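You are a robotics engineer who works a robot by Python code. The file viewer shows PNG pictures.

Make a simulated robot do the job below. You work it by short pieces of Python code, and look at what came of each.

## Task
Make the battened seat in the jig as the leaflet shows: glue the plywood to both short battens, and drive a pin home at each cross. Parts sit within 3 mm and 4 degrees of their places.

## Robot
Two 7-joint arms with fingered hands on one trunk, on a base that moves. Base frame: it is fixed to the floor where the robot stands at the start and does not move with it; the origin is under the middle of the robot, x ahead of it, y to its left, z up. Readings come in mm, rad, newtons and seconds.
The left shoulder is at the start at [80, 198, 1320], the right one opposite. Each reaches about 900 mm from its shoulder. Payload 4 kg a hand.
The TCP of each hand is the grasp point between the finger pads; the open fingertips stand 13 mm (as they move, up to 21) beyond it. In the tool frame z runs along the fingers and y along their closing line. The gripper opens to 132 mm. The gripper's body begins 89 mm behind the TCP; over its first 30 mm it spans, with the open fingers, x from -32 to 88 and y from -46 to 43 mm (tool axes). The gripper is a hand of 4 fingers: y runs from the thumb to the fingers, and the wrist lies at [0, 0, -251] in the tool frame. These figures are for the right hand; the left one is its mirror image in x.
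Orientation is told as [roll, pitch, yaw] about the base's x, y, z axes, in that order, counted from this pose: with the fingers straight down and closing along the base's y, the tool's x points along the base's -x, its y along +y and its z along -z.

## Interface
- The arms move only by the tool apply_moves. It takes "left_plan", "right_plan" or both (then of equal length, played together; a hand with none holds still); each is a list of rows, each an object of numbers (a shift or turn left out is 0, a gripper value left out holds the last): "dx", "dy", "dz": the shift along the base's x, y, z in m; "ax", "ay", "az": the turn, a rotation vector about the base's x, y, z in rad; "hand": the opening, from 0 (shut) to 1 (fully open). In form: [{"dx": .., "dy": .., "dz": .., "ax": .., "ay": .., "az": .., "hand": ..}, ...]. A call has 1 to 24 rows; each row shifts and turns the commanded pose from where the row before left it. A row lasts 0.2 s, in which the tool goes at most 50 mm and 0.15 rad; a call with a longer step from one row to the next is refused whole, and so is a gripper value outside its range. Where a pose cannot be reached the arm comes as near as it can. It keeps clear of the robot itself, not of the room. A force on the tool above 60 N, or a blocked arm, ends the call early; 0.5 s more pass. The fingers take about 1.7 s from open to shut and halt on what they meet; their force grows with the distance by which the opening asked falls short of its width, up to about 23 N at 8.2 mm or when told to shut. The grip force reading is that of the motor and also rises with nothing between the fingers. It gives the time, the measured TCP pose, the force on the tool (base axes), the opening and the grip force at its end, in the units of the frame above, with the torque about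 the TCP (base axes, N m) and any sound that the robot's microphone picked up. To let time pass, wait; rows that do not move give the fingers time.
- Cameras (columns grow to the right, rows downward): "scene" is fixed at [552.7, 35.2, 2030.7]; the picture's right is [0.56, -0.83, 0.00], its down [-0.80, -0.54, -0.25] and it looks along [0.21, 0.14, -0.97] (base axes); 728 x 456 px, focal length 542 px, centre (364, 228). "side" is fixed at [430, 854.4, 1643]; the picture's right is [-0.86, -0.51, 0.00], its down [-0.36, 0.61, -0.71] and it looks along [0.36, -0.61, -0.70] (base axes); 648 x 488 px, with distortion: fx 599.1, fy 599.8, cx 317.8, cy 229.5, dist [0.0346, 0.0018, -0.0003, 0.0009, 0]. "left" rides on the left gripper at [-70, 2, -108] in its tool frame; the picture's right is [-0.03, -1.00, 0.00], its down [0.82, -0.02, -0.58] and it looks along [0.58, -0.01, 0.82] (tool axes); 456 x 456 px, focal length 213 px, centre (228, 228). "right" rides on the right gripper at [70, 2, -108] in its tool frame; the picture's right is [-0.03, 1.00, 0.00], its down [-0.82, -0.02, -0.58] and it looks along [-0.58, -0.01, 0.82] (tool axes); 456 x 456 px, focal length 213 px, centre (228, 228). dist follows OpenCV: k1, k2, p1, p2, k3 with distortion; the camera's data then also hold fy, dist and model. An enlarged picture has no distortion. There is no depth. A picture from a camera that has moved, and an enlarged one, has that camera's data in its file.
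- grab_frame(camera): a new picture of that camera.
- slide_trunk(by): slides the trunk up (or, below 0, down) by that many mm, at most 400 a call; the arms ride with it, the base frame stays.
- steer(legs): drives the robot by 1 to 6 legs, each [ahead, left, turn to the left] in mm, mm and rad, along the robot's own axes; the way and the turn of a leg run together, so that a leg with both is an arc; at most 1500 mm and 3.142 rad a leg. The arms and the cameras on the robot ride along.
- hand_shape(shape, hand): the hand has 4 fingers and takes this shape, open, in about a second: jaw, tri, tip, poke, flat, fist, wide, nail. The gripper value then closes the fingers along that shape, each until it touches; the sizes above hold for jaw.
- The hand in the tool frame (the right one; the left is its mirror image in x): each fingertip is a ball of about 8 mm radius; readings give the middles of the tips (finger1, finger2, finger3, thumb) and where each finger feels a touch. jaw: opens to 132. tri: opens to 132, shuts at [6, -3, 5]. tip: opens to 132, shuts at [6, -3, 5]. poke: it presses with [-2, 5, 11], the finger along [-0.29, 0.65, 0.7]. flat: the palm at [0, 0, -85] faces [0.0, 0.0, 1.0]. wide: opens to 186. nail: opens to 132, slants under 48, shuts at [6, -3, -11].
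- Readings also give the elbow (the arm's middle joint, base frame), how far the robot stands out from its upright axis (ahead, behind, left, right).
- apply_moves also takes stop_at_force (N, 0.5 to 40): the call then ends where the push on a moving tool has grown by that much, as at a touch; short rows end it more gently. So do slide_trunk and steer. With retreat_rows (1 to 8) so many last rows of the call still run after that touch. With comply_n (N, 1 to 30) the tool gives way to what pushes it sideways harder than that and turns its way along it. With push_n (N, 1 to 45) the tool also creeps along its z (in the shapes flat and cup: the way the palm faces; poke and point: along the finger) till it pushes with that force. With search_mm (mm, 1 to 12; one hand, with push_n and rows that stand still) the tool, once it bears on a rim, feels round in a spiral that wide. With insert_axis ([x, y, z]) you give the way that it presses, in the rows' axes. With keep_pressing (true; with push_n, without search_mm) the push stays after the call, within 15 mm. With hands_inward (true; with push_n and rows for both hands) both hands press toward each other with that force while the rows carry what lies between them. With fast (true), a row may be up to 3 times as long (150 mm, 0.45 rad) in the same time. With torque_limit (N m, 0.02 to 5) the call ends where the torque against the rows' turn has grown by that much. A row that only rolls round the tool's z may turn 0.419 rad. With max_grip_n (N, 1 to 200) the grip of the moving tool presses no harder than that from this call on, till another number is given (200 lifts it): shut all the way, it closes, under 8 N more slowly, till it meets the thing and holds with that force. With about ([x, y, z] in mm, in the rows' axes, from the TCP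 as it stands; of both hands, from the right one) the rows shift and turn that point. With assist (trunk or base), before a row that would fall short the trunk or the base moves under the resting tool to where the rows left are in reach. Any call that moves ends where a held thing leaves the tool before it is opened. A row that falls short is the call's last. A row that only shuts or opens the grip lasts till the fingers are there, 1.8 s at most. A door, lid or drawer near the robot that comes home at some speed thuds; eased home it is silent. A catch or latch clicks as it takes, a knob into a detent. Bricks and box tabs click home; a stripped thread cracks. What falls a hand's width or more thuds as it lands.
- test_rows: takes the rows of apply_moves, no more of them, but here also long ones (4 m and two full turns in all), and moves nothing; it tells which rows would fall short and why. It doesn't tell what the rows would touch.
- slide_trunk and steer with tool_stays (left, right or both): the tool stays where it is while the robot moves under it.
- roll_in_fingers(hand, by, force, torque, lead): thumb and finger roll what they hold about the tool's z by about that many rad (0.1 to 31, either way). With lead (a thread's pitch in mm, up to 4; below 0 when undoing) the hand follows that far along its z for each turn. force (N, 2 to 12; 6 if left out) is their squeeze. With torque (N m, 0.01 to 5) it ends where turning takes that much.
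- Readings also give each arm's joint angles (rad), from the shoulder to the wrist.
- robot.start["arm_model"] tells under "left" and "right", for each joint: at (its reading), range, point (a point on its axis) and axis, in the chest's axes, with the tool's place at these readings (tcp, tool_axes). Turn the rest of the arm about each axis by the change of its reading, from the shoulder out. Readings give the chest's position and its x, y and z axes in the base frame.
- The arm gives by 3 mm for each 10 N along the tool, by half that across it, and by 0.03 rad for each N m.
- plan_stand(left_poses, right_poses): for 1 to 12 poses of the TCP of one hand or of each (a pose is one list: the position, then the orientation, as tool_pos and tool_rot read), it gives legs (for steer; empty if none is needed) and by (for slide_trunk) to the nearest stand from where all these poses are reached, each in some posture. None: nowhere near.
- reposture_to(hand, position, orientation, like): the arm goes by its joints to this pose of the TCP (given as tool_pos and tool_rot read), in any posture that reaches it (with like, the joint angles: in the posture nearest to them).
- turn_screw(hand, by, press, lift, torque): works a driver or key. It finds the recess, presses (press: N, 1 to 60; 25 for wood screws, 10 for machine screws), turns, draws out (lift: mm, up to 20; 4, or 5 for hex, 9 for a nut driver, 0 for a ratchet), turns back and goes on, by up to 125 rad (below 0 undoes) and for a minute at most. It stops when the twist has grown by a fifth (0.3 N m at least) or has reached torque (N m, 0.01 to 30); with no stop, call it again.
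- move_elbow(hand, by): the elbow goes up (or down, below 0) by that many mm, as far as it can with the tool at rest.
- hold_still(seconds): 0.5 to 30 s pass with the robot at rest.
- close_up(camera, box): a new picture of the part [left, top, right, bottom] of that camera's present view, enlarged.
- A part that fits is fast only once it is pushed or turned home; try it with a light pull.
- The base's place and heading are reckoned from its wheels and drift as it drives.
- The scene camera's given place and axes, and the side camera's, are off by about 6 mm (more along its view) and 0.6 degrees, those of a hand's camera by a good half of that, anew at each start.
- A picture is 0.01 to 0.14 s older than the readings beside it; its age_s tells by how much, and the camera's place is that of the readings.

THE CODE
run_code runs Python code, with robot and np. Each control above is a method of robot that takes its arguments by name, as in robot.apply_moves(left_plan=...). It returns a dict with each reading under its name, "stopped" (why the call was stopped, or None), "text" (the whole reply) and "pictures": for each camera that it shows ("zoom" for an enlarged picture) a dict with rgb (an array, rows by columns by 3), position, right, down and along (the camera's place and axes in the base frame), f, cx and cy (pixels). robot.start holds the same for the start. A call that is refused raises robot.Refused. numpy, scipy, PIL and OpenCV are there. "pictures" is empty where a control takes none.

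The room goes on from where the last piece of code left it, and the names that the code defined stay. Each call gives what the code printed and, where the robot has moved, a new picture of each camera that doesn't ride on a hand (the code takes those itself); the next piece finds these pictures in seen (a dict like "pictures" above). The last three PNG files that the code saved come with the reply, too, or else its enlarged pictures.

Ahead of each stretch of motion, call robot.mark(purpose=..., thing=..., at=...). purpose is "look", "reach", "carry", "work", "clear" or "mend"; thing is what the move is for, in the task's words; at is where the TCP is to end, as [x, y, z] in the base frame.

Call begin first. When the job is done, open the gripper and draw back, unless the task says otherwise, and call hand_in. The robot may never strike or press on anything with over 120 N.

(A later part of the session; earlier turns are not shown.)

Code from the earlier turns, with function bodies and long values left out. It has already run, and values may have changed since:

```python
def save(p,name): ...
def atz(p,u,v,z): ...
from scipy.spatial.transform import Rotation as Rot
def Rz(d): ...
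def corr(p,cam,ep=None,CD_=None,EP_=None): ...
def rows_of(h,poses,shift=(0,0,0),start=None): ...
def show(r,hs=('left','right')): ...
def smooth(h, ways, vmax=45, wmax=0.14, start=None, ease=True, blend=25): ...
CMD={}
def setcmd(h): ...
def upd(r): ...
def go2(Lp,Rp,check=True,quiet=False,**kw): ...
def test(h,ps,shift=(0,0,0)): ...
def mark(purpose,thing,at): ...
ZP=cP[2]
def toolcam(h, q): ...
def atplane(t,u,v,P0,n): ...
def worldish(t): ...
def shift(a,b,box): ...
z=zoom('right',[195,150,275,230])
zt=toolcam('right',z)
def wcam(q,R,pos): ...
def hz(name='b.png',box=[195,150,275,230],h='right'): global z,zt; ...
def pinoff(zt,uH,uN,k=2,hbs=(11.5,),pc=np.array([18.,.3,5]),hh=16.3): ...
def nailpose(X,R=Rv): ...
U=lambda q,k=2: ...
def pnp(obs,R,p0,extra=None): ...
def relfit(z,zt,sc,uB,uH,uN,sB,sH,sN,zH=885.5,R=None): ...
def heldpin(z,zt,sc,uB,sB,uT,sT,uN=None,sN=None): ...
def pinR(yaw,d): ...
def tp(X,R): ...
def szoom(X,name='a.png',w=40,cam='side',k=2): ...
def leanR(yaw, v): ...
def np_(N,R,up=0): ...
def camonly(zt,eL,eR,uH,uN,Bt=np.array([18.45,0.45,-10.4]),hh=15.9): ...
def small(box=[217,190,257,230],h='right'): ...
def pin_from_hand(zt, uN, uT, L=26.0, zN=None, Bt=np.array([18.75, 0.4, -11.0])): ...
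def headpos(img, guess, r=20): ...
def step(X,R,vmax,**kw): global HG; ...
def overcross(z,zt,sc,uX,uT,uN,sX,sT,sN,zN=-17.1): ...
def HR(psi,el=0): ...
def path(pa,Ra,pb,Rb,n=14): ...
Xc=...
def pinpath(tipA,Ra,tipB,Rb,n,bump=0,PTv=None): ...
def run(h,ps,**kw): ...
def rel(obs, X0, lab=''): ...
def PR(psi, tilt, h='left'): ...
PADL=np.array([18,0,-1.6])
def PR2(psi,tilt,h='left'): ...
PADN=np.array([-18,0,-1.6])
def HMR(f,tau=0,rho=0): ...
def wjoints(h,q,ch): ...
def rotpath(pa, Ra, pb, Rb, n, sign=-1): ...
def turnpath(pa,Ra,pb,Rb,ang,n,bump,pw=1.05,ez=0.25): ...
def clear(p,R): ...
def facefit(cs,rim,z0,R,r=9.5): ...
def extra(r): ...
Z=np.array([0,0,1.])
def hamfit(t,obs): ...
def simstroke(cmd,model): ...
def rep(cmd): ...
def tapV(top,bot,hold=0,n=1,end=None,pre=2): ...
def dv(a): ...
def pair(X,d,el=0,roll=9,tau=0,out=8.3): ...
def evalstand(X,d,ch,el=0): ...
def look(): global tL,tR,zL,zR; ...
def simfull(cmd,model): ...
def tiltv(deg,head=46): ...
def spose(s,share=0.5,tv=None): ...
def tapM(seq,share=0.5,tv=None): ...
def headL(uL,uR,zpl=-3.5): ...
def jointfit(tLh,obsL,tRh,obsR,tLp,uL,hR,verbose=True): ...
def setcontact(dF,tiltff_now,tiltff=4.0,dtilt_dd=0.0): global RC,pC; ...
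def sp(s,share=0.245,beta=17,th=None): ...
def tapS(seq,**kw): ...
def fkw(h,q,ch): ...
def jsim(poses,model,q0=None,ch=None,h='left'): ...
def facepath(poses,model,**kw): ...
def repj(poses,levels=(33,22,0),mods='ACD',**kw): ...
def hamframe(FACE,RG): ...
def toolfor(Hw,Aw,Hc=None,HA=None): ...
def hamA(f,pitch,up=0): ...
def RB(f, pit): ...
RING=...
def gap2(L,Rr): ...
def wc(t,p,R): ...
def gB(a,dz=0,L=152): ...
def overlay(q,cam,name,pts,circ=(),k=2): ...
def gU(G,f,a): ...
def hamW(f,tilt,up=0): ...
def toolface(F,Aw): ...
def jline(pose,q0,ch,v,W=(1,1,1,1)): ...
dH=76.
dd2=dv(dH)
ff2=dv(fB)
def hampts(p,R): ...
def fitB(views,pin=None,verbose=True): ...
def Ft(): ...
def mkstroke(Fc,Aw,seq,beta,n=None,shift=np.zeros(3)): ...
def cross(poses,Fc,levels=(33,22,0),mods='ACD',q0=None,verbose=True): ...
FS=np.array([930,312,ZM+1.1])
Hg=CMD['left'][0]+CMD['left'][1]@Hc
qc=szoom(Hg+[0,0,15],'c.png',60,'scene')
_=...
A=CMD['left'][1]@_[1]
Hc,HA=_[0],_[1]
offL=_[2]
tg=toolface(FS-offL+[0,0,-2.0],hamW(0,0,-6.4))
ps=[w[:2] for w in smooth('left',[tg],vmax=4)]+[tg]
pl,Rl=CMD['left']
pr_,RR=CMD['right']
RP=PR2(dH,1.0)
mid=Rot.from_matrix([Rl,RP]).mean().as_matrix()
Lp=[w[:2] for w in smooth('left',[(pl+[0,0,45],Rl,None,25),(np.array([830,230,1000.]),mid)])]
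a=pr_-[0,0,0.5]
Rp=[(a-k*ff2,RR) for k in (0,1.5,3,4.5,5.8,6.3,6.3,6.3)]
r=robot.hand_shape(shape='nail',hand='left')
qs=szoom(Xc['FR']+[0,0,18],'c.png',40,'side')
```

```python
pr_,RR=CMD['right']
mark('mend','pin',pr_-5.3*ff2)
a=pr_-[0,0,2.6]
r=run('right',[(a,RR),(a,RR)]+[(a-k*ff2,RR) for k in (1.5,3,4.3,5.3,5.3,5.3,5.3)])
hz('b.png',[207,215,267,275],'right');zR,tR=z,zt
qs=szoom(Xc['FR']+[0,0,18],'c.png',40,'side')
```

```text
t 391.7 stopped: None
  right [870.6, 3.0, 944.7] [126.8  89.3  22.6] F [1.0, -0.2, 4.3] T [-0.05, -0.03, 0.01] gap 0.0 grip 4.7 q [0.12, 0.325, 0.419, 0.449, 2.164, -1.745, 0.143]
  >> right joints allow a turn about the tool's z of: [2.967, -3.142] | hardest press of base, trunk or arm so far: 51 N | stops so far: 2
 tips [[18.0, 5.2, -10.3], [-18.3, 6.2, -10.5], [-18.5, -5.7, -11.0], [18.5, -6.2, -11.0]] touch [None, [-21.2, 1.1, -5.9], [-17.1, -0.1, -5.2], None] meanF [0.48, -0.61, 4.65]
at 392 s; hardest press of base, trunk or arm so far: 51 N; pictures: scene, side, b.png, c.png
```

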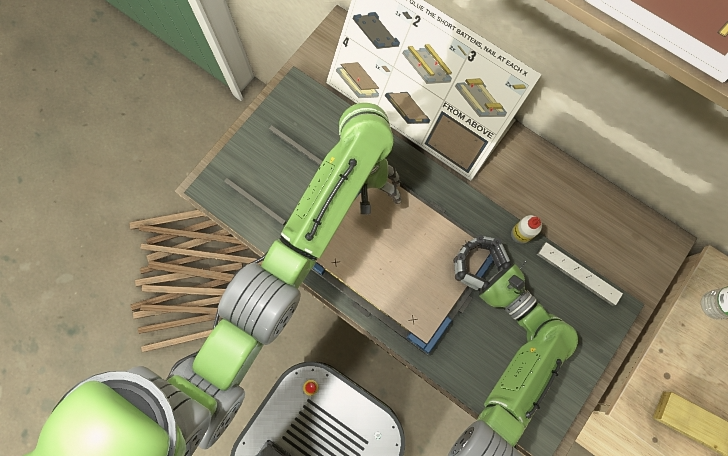

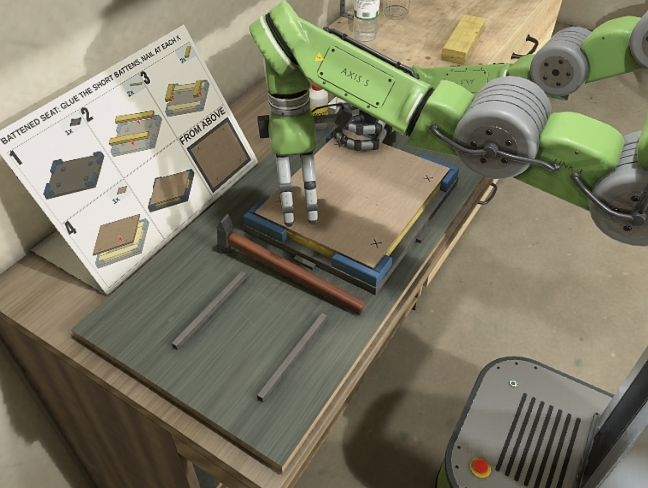

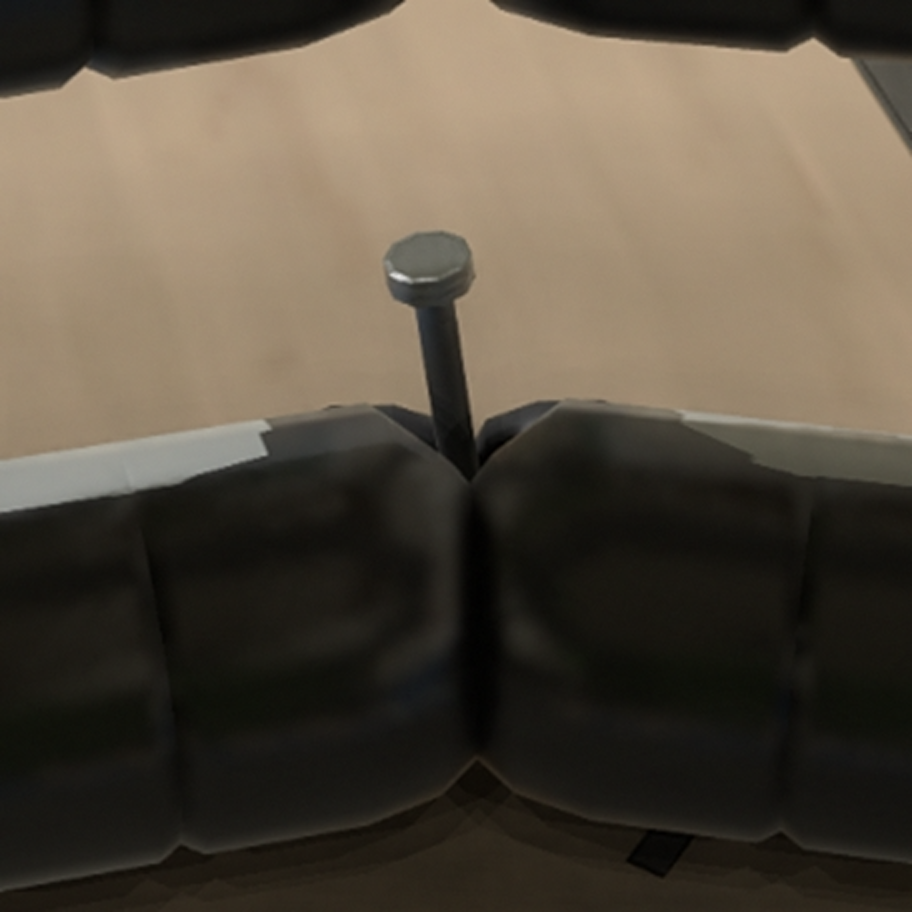

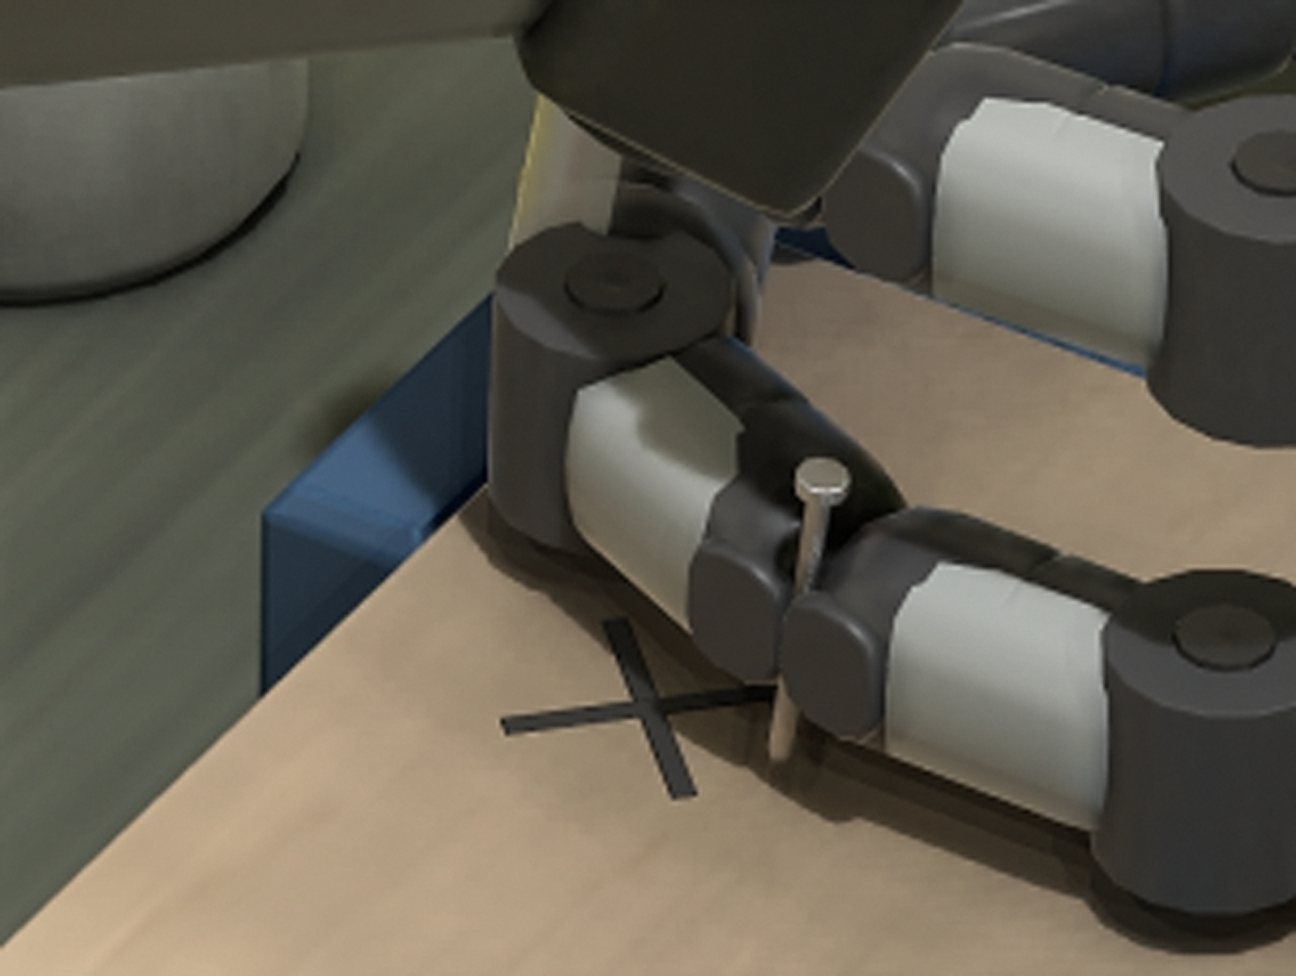

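```python
cS=corr(qs,'side')
tipw=atz(cS,777/2,783/2,ZP)-atz(cS,648/2,708/2,ZP);B=np.array([ff2,dd2,Z]);print('tip-cross',B@tipw)
pr_,RR=CMD['right']
a=pr_+2.3*ff2;b=a+[0,0,6.8];c=b-tipw
Rp=[(pr_+1.2*ff2,RR),(a,RR),(a,RR),(a,RR),(b,RR),(b,RR),((b+c)/2,RR),(c,RR),(c,RR)]
hov=Xc['FR']+17*dd2+[0,0,26.2+3+6];pLh=hov-RP@PADN
Lp=smooth('left',[(pLh+45*dd2+[0,0,14],RP,0.0),(pLh,RP,0.0,16)],vmax=35,wmax=.14)
print(len(Lp));Lp+=[Lp[-1]]*2
mark('reach','pin',pLh)
r=go2(Lp,Rp)
print(r['left_fingertips'])
hz('b.png',[197,205,277,285],'right');zR,tR=z,zt
qs=szoom(Xc['FR']+[0,0,22],'c.png',45,'side')
hz('a.png',[178,130,278,230],'left');zL,tL=z,zt
```

```text
tip-cross [-11.64839142   0.0072155    0.        ]
9
t 395.1 stopped: None
  left [889.5, 31.8, 947.7] [  -0.2   -0.9 -104.3] F [0.1, -0.2, 0.7] T [-0.01, 0.02, 0.0] gap 11.6 grip 0.1 q [-0.312, 0.576, 0.833, 0.239, 0.688, -2.019, 0.73]
  right [884.5, -1.5, 950.0] [136.8  89.5  32.7] F [0.5, 0.8, -0.4] T [0.01, -0.02, -0.01] gap 0.0 grip 5.6 q [0.124, 0.382, 0.421, 0.379, 2.166, -1.751, 0.138]
  >> left joints allow a turn about the tool's z of: [3.84, -2.269] | right joints allow a turn about the tool's z of: [2.967, -3.142] | hardest press of base, trunk or arm so far: 51 N | stops so far: 2
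   left read-cmd [-1.9 -0.9  0.9] meanF [0.16, 0.15, 0.03] touch None
   right read-cmd [ 1.1 -2.5  0.6] meanF [0.07, -0.15, 0.21] touch [None, [-17.9, -0.3, -4.5], [-19.1, 0.8, -4.2], None]
[[-17.7, 10.6, -11.1], [18.1, 10.6, -10.8], [18.7, -11.2, -10.5], [-17.9, -17.0, -9.5]]
at 395 s; hardest press of base, trunk or arm so far: 51 N; pictures: scene, side, b.png, c.png, a.png
```

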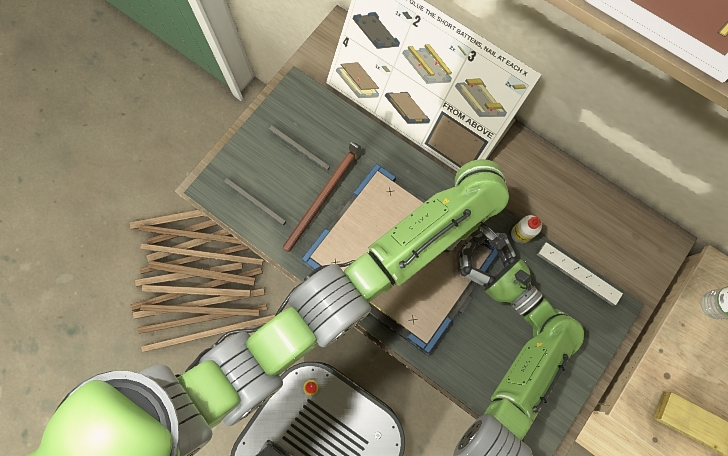

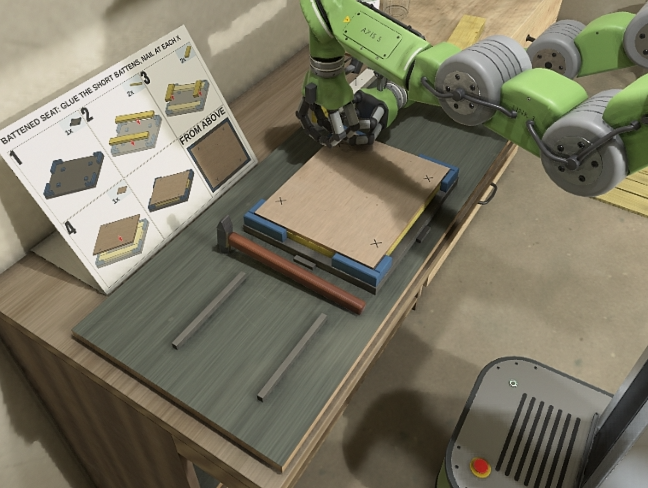

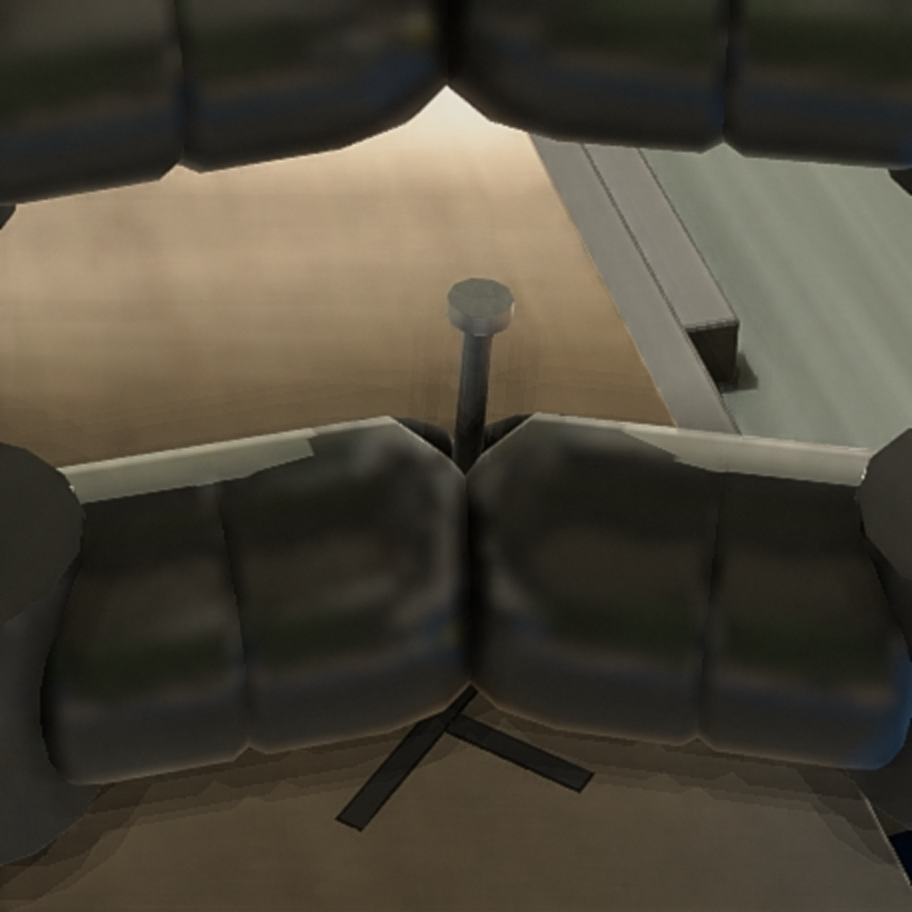

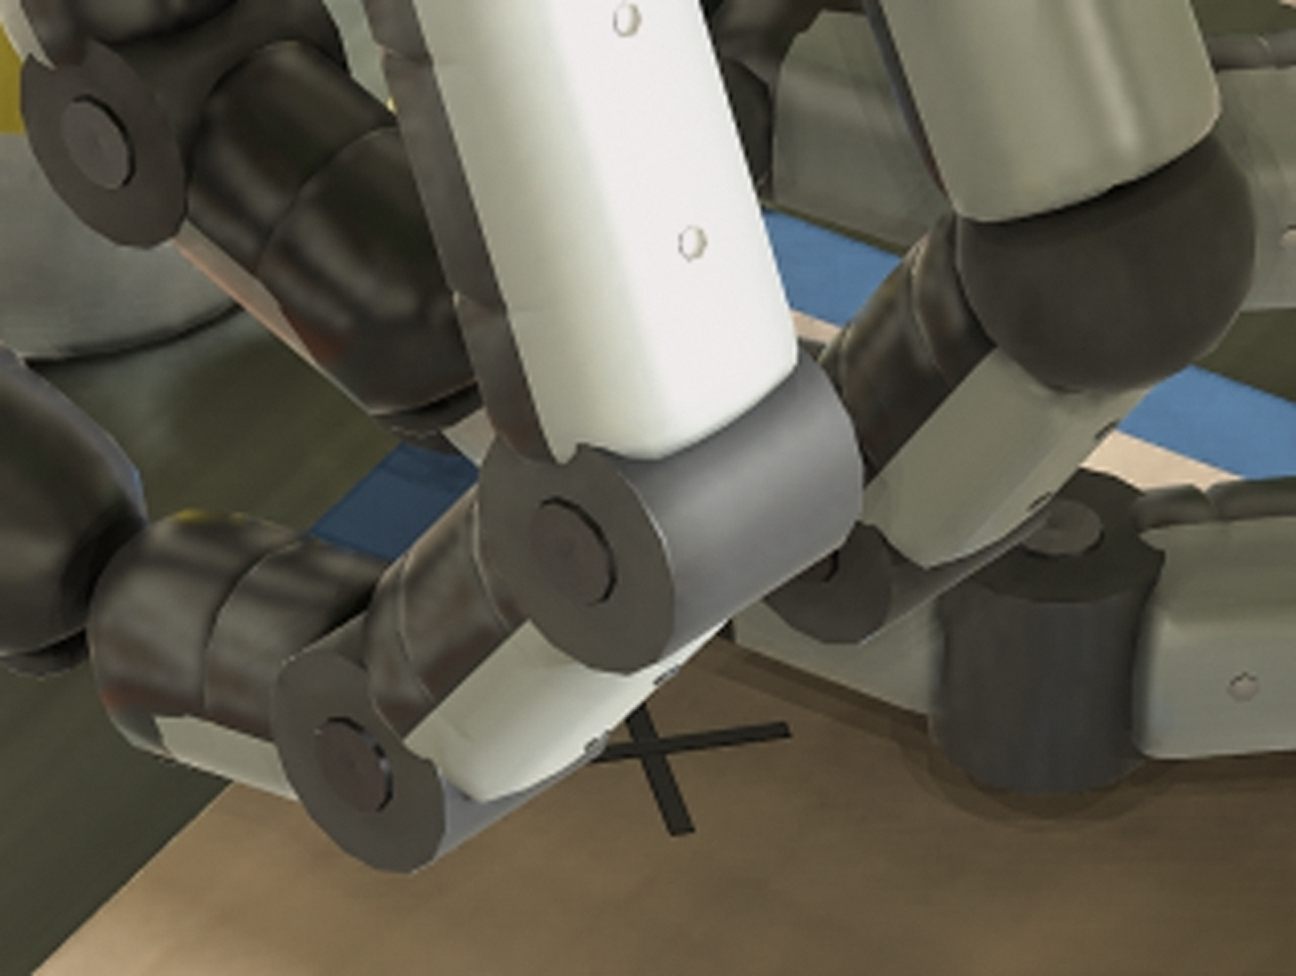

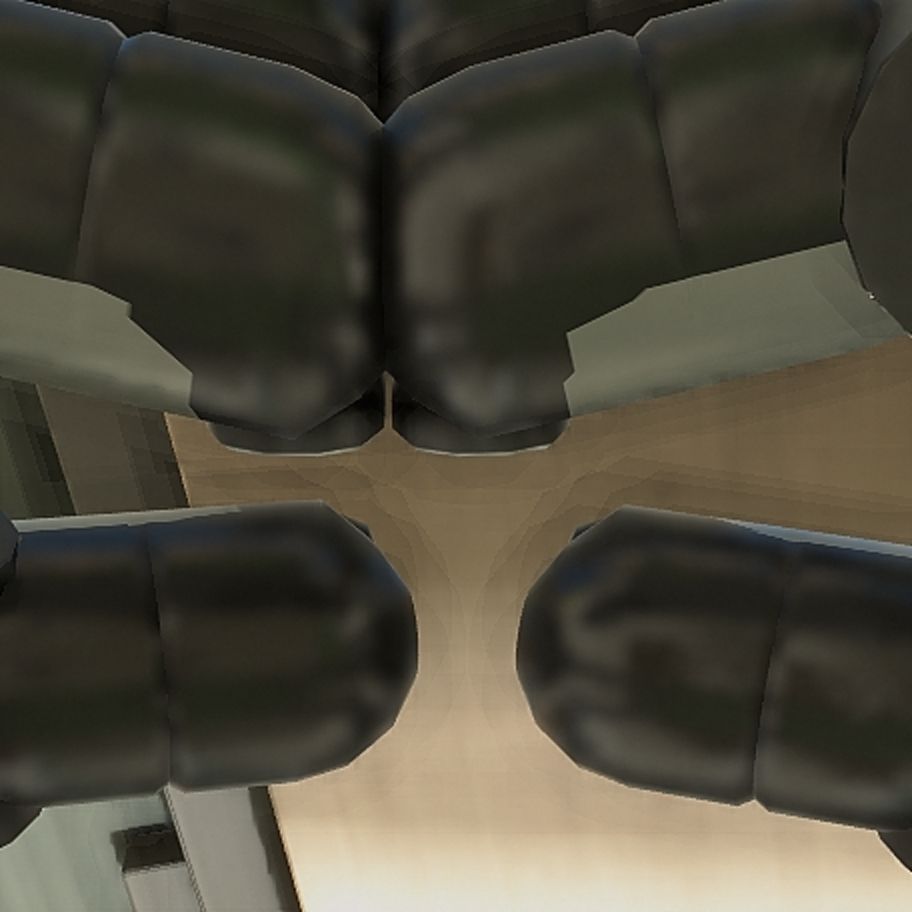

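```python
pl,Rl=CMD['left']
RP=PR(dH,1.0);hov=Xc['FR']+13*dd2+[0,0,26.2+4+4];pLh=hov-RP@PADL
n=11;Lp=[]
for k in range(1,n+1):
    t=k/n;u=np.clip((k-1)/(n-2),0,1)
    Lp.append((pl+(pLh-pl)*t+np.sin(np.pi*t)**0.7*(48*dd2+8*Z),PR2(dH,1.0)@Rz(180*u),0.0))
print([round(np.linalg.norm(np.array([w[0]+w[1]@v for v in RING[:28]])[:,None]-np.array([CMD['right'][0]+CMD['right'][1]@v for v in RING[:28]])[None],axis=2).min()-19) for w in Lp])
print(np.degrees(Rot.from_matrix(Lp[-1][1].T@RP).magnitude()))
rows=rows_of('left',Lp);print([round(np.linalg.norm([w.get('ax',0),w.get('ay',0),w.get('az',0)]),2) for w in rows])
```

```text
[27, 31, 29, 28, 31, 31, 27, 28, 29, 24, 5]
1.2534472381827246e-14
[np.float64(0.0), np.float64(0.35), np.float64(0.35), np.float64(0.35), np.float64(0.35), np.float64(0.35), np.float64(0.35), np.float64(0.35), np.float64(0.35), np.float64(0.35), np.float64(0.0)]
at 395 s; hardest press of base, trunk or arm so far: 51 N; pictures: none, as the robot has not moved
```

```python
mark('reach','pin',pLh)
print(test('left',Lp)['text'].split('\n')[0])
r=run('left',Lp[:10]+[(Lp[9][0]*0.4+Lp[10][0]*0.6,RP,0.0)]+[Lp[-1]]*3,fast=True,max_grip_n=200)
hz('b.png',[197,185,277,265],'right');zR,tR=z,zt
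hz('a.png',[178,190,278,290],'left');zL,tL=z,zt
```

```text
every row is in reach
t 398.3 stopped: None
  left [889.1, 28.7, 946.5] [ 0.1  1.1 75.9] F [1.0, -0.2, 0.4] T [0.01, -0.03, 0.02] gap 0.0 grip 22.8 q [-0.318, 0.611, 0.52, 0.658, 0.819, -2.236, -2.276]
  >> left joints allow a turn about the tool's z of: [0.698, -5.411] | hardest press of base, trunk or arm so far: 51 N | stops so far: 2
 tips [[-18.0, 3.1, -11.8], [17.8, 4.7, -11.1], [17.9, -5.2, -10.8], [-18.4, -6.5, -12.4]] touch None meanF [-0.03, -0.14, 0.18]
at 398 s; hardest press of base, trunk or arm so far: 51 N; pictures: scene, side, b.png, a.png
```

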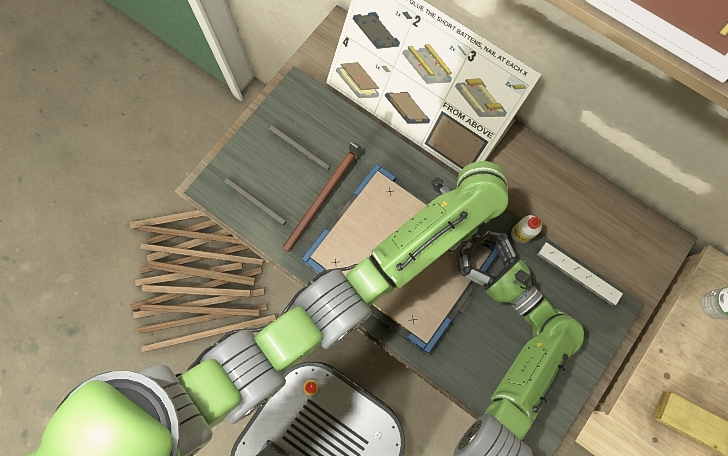

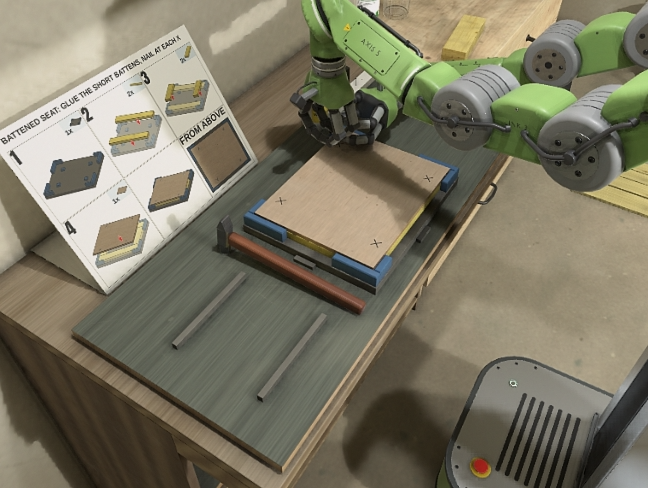

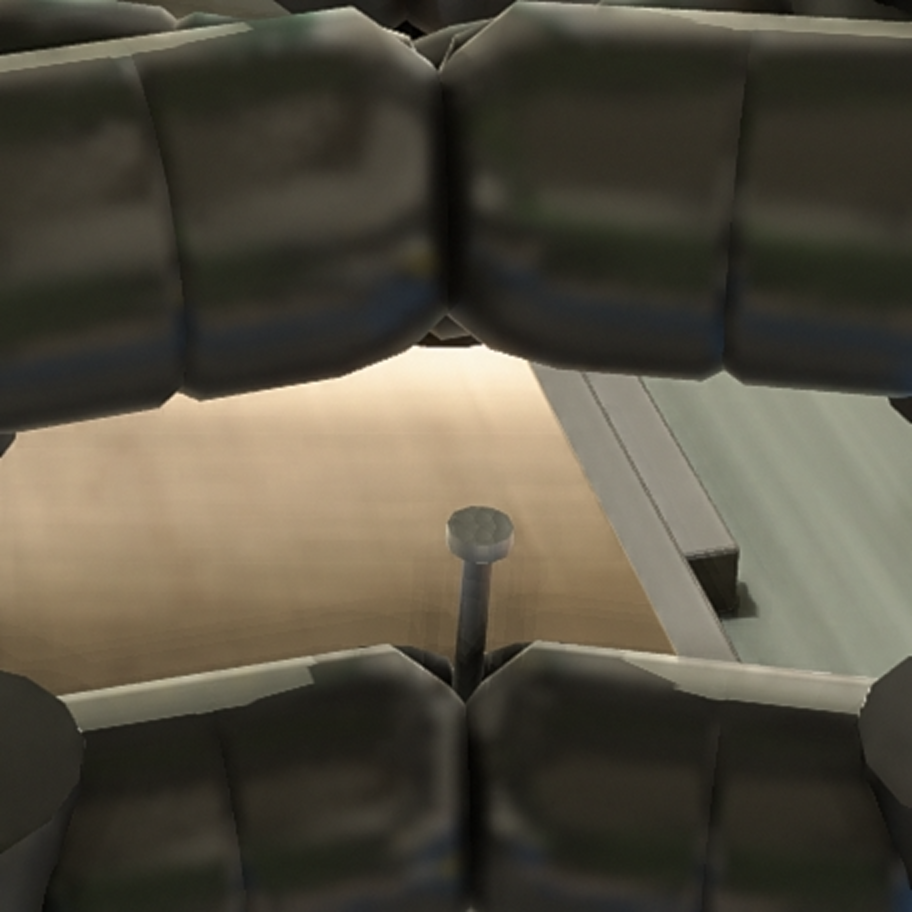

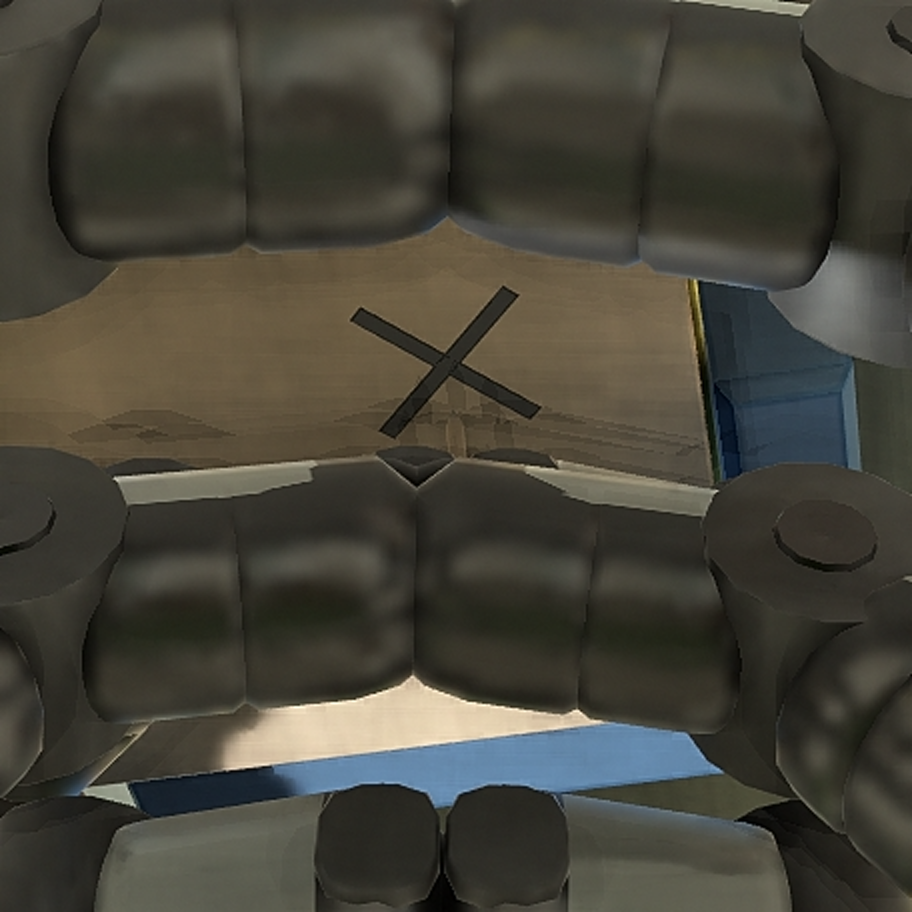

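```python
pl,Rl=CMD['left'];pr_,RR=CMD['right']
for dz in (-1.5,0,1.5):
    c=wc(tL,pl+[0,0,dz],Rl);X=atz(c,448/2,363/2,ZP);pad=pl+[0,0,dz]+Rl@np.array([18,0,-1.6])
    print(dz,'pad-cross (ff,dd,z)',(B@(pad-X)).round(2),'cross size',np.linalg.norm(atz(c,357/2,315/2,ZP)-atz(c,535/2,413/2,ZP)).round(2),np.linalg.norm(atz(c,510/2,291/2,ZP)-atz(c,388/2,434/2,ZP)).round(2))
print('apex in left tool',atplane(tL,415/2,486/2,[0,0,-8],[0,0,1]).round(1),atplane(tL,414/2,675/2,[0,0,-14.5],[0,0,1]).round(1))
hR=atplane(tR,480/2,525/2,[0,0,-3.5],[0,0,1]);print('head in right',hR.round(1))
for zz in (3,5,7): print('left plate edge in right tool',atplane(tR,445/2,347/2,[0,0,zz],[0,0,1]).round(1))
hz('b.png',[197,205,277,285],'right');t2=zt
for xx in (-35,-36,-37): print('cross in right',atplane(t2,443/2,722/2,[xx,0,0],[1,0,0]).round(1),np.linalg.norm(atplane(t2,443/2,722/2,[xx,0,0],[1,0,0])-atplane(t2,587/2,783/2,[xx,0,0],[1,0,0])).round(2))
hz('a.png',[213,220,243,250],'left');tL3=zt
save(np.clip((U(z)/255.)**0.6*255*1.3,0,255).astype(np.uint8),'a.png')
qc=szoom(Xc['NR'],'c.png',30,'scene');cc=corr(qc,'scene')
```

```text
-1.5 pad-cross (ff,dd,z) [-2.22 15.36 32.7 ] cross size 19.6 19.6
0 pad-cross (ff,dd,z) [-2.26 16.48 34.2 ] cross size 19.81 19.81
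1.5 pad-cross (ff,dd,z) [-2.29 17.6  35.7 ] cross size 20.02 20.02
apex in left tool [14.8  0.6 -8. ] [ 26.4   0.4 -14.5]
head in right [-5.1  1.6 -3.5]
left plate edge in right tool [1.7 0.1 3. ]
left plate edge in right tool [0.5 0.1 5. ]
left plate edge in right tool [-0.8  0.2  7. ]
cross in right [-35.   -0.6  -4.7] 9.46
cross in right [-36.   -0.6  -3.7] 9.55
cross in right [-37.   -0.6  -2.7] 9.64
at 398 s; hardest press of base, trunk or arm so far: 51 N; pictures: b.png, a.png, c.png
```

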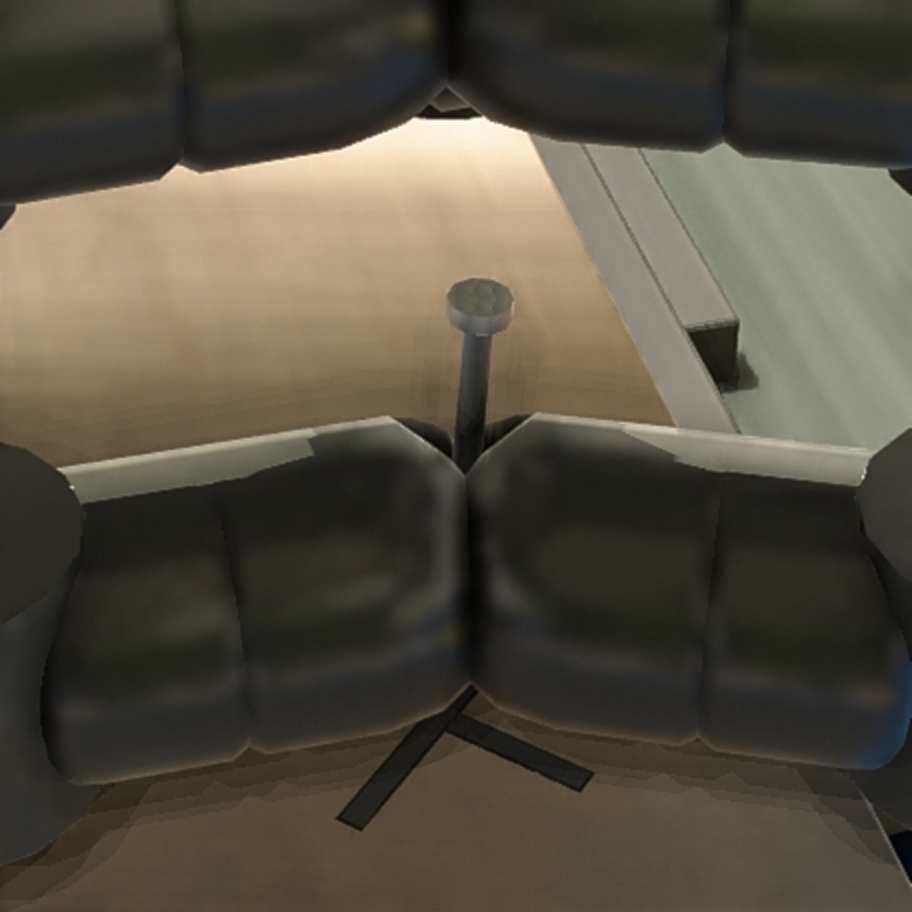

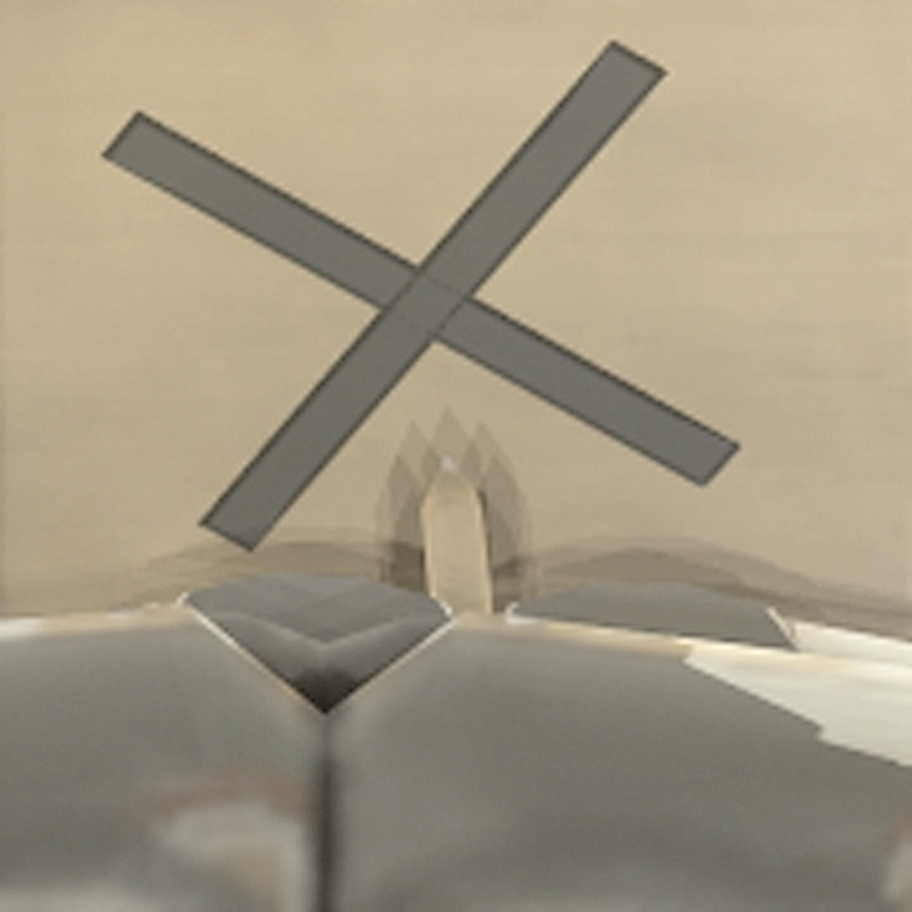

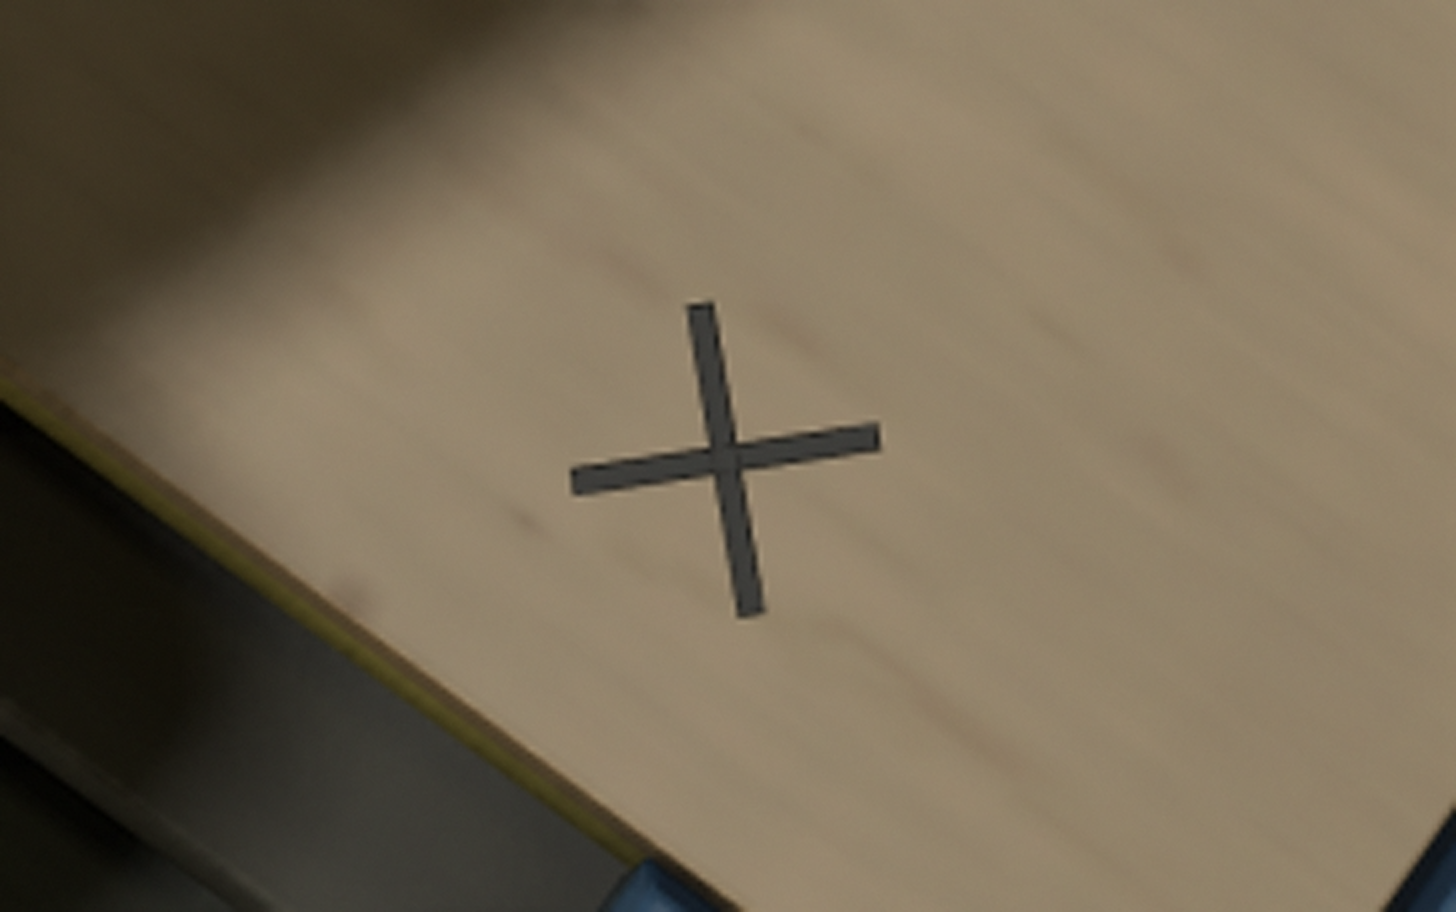

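```python
def padpose(P,tilt): R=PR(dH,tilt);return (P-R@PADL,R)
pl,Rl=CMD['left'];P0=pl+Rl@PADL
P1=P0-13.3*dd2+4.8*ff2-1.2*Z
mark('reach','pin',padpose(P1,10)[0])
ps=[padpose(P0+(P1-P0)*np.array([a,a,b]),t) for a,b,t in((.25,0,5),(.55,.3,9),(.8,.7,10),(1,1,10),(1,1,10),(1,1,10),(1,1,10))]
r=run('left',ps,stop_at_force=3.5);print(r['right_contact_force'],r.get('right_mean force'))
def look2():
    global zR,tR,zL,tL
    hz('b.png',[207,205,267,265],'right');zR,tR=z,zt
    hz('a.png',[198,190,258,250],'left');zL,tL=z,zt
    g=lambda q:np.clip((U(q)/255.)**0.7*255*1.15,0,255).astype(np.uint8)
    save(np.hstack([g(zR),g(zL)]),'a.png');import os;os.remove('b.png')
look2()
```

```text
t 399.9 stopped: None
  left [889.0, 14.2, 942.0] [-0.1 10.  75.8] F [0.2, 0.6, -0.5] T [-0.05, 0.0, -0.02] gap 0.0 grip 22.9 q [-0.272, 0.627, 0.496, 0.635, 0.937, -2.175, -2.33]
  >> left joints allow a turn about the tool's z of: [0.698, -5.411] | hardest press of base, trunk or arm so far: 51 N | stops so far: 2
 tips [[-18.0, 3.1, -11.8], [17.8, 4.7, -11.1], [17.9, -5.2, -10.8], [-18.4, -6.5, -12.4]] touch [None, None, [25.4, -26.8, -19.4], None] meanF [0.27, 1.64, -0.77]
[-0.4, -0.8, 0.0] [-0.25, -1.35, 0.05]
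at 400 s; hardest press of base, trunk or arm so far: 51 N; pictures: scene, side, a.png
```

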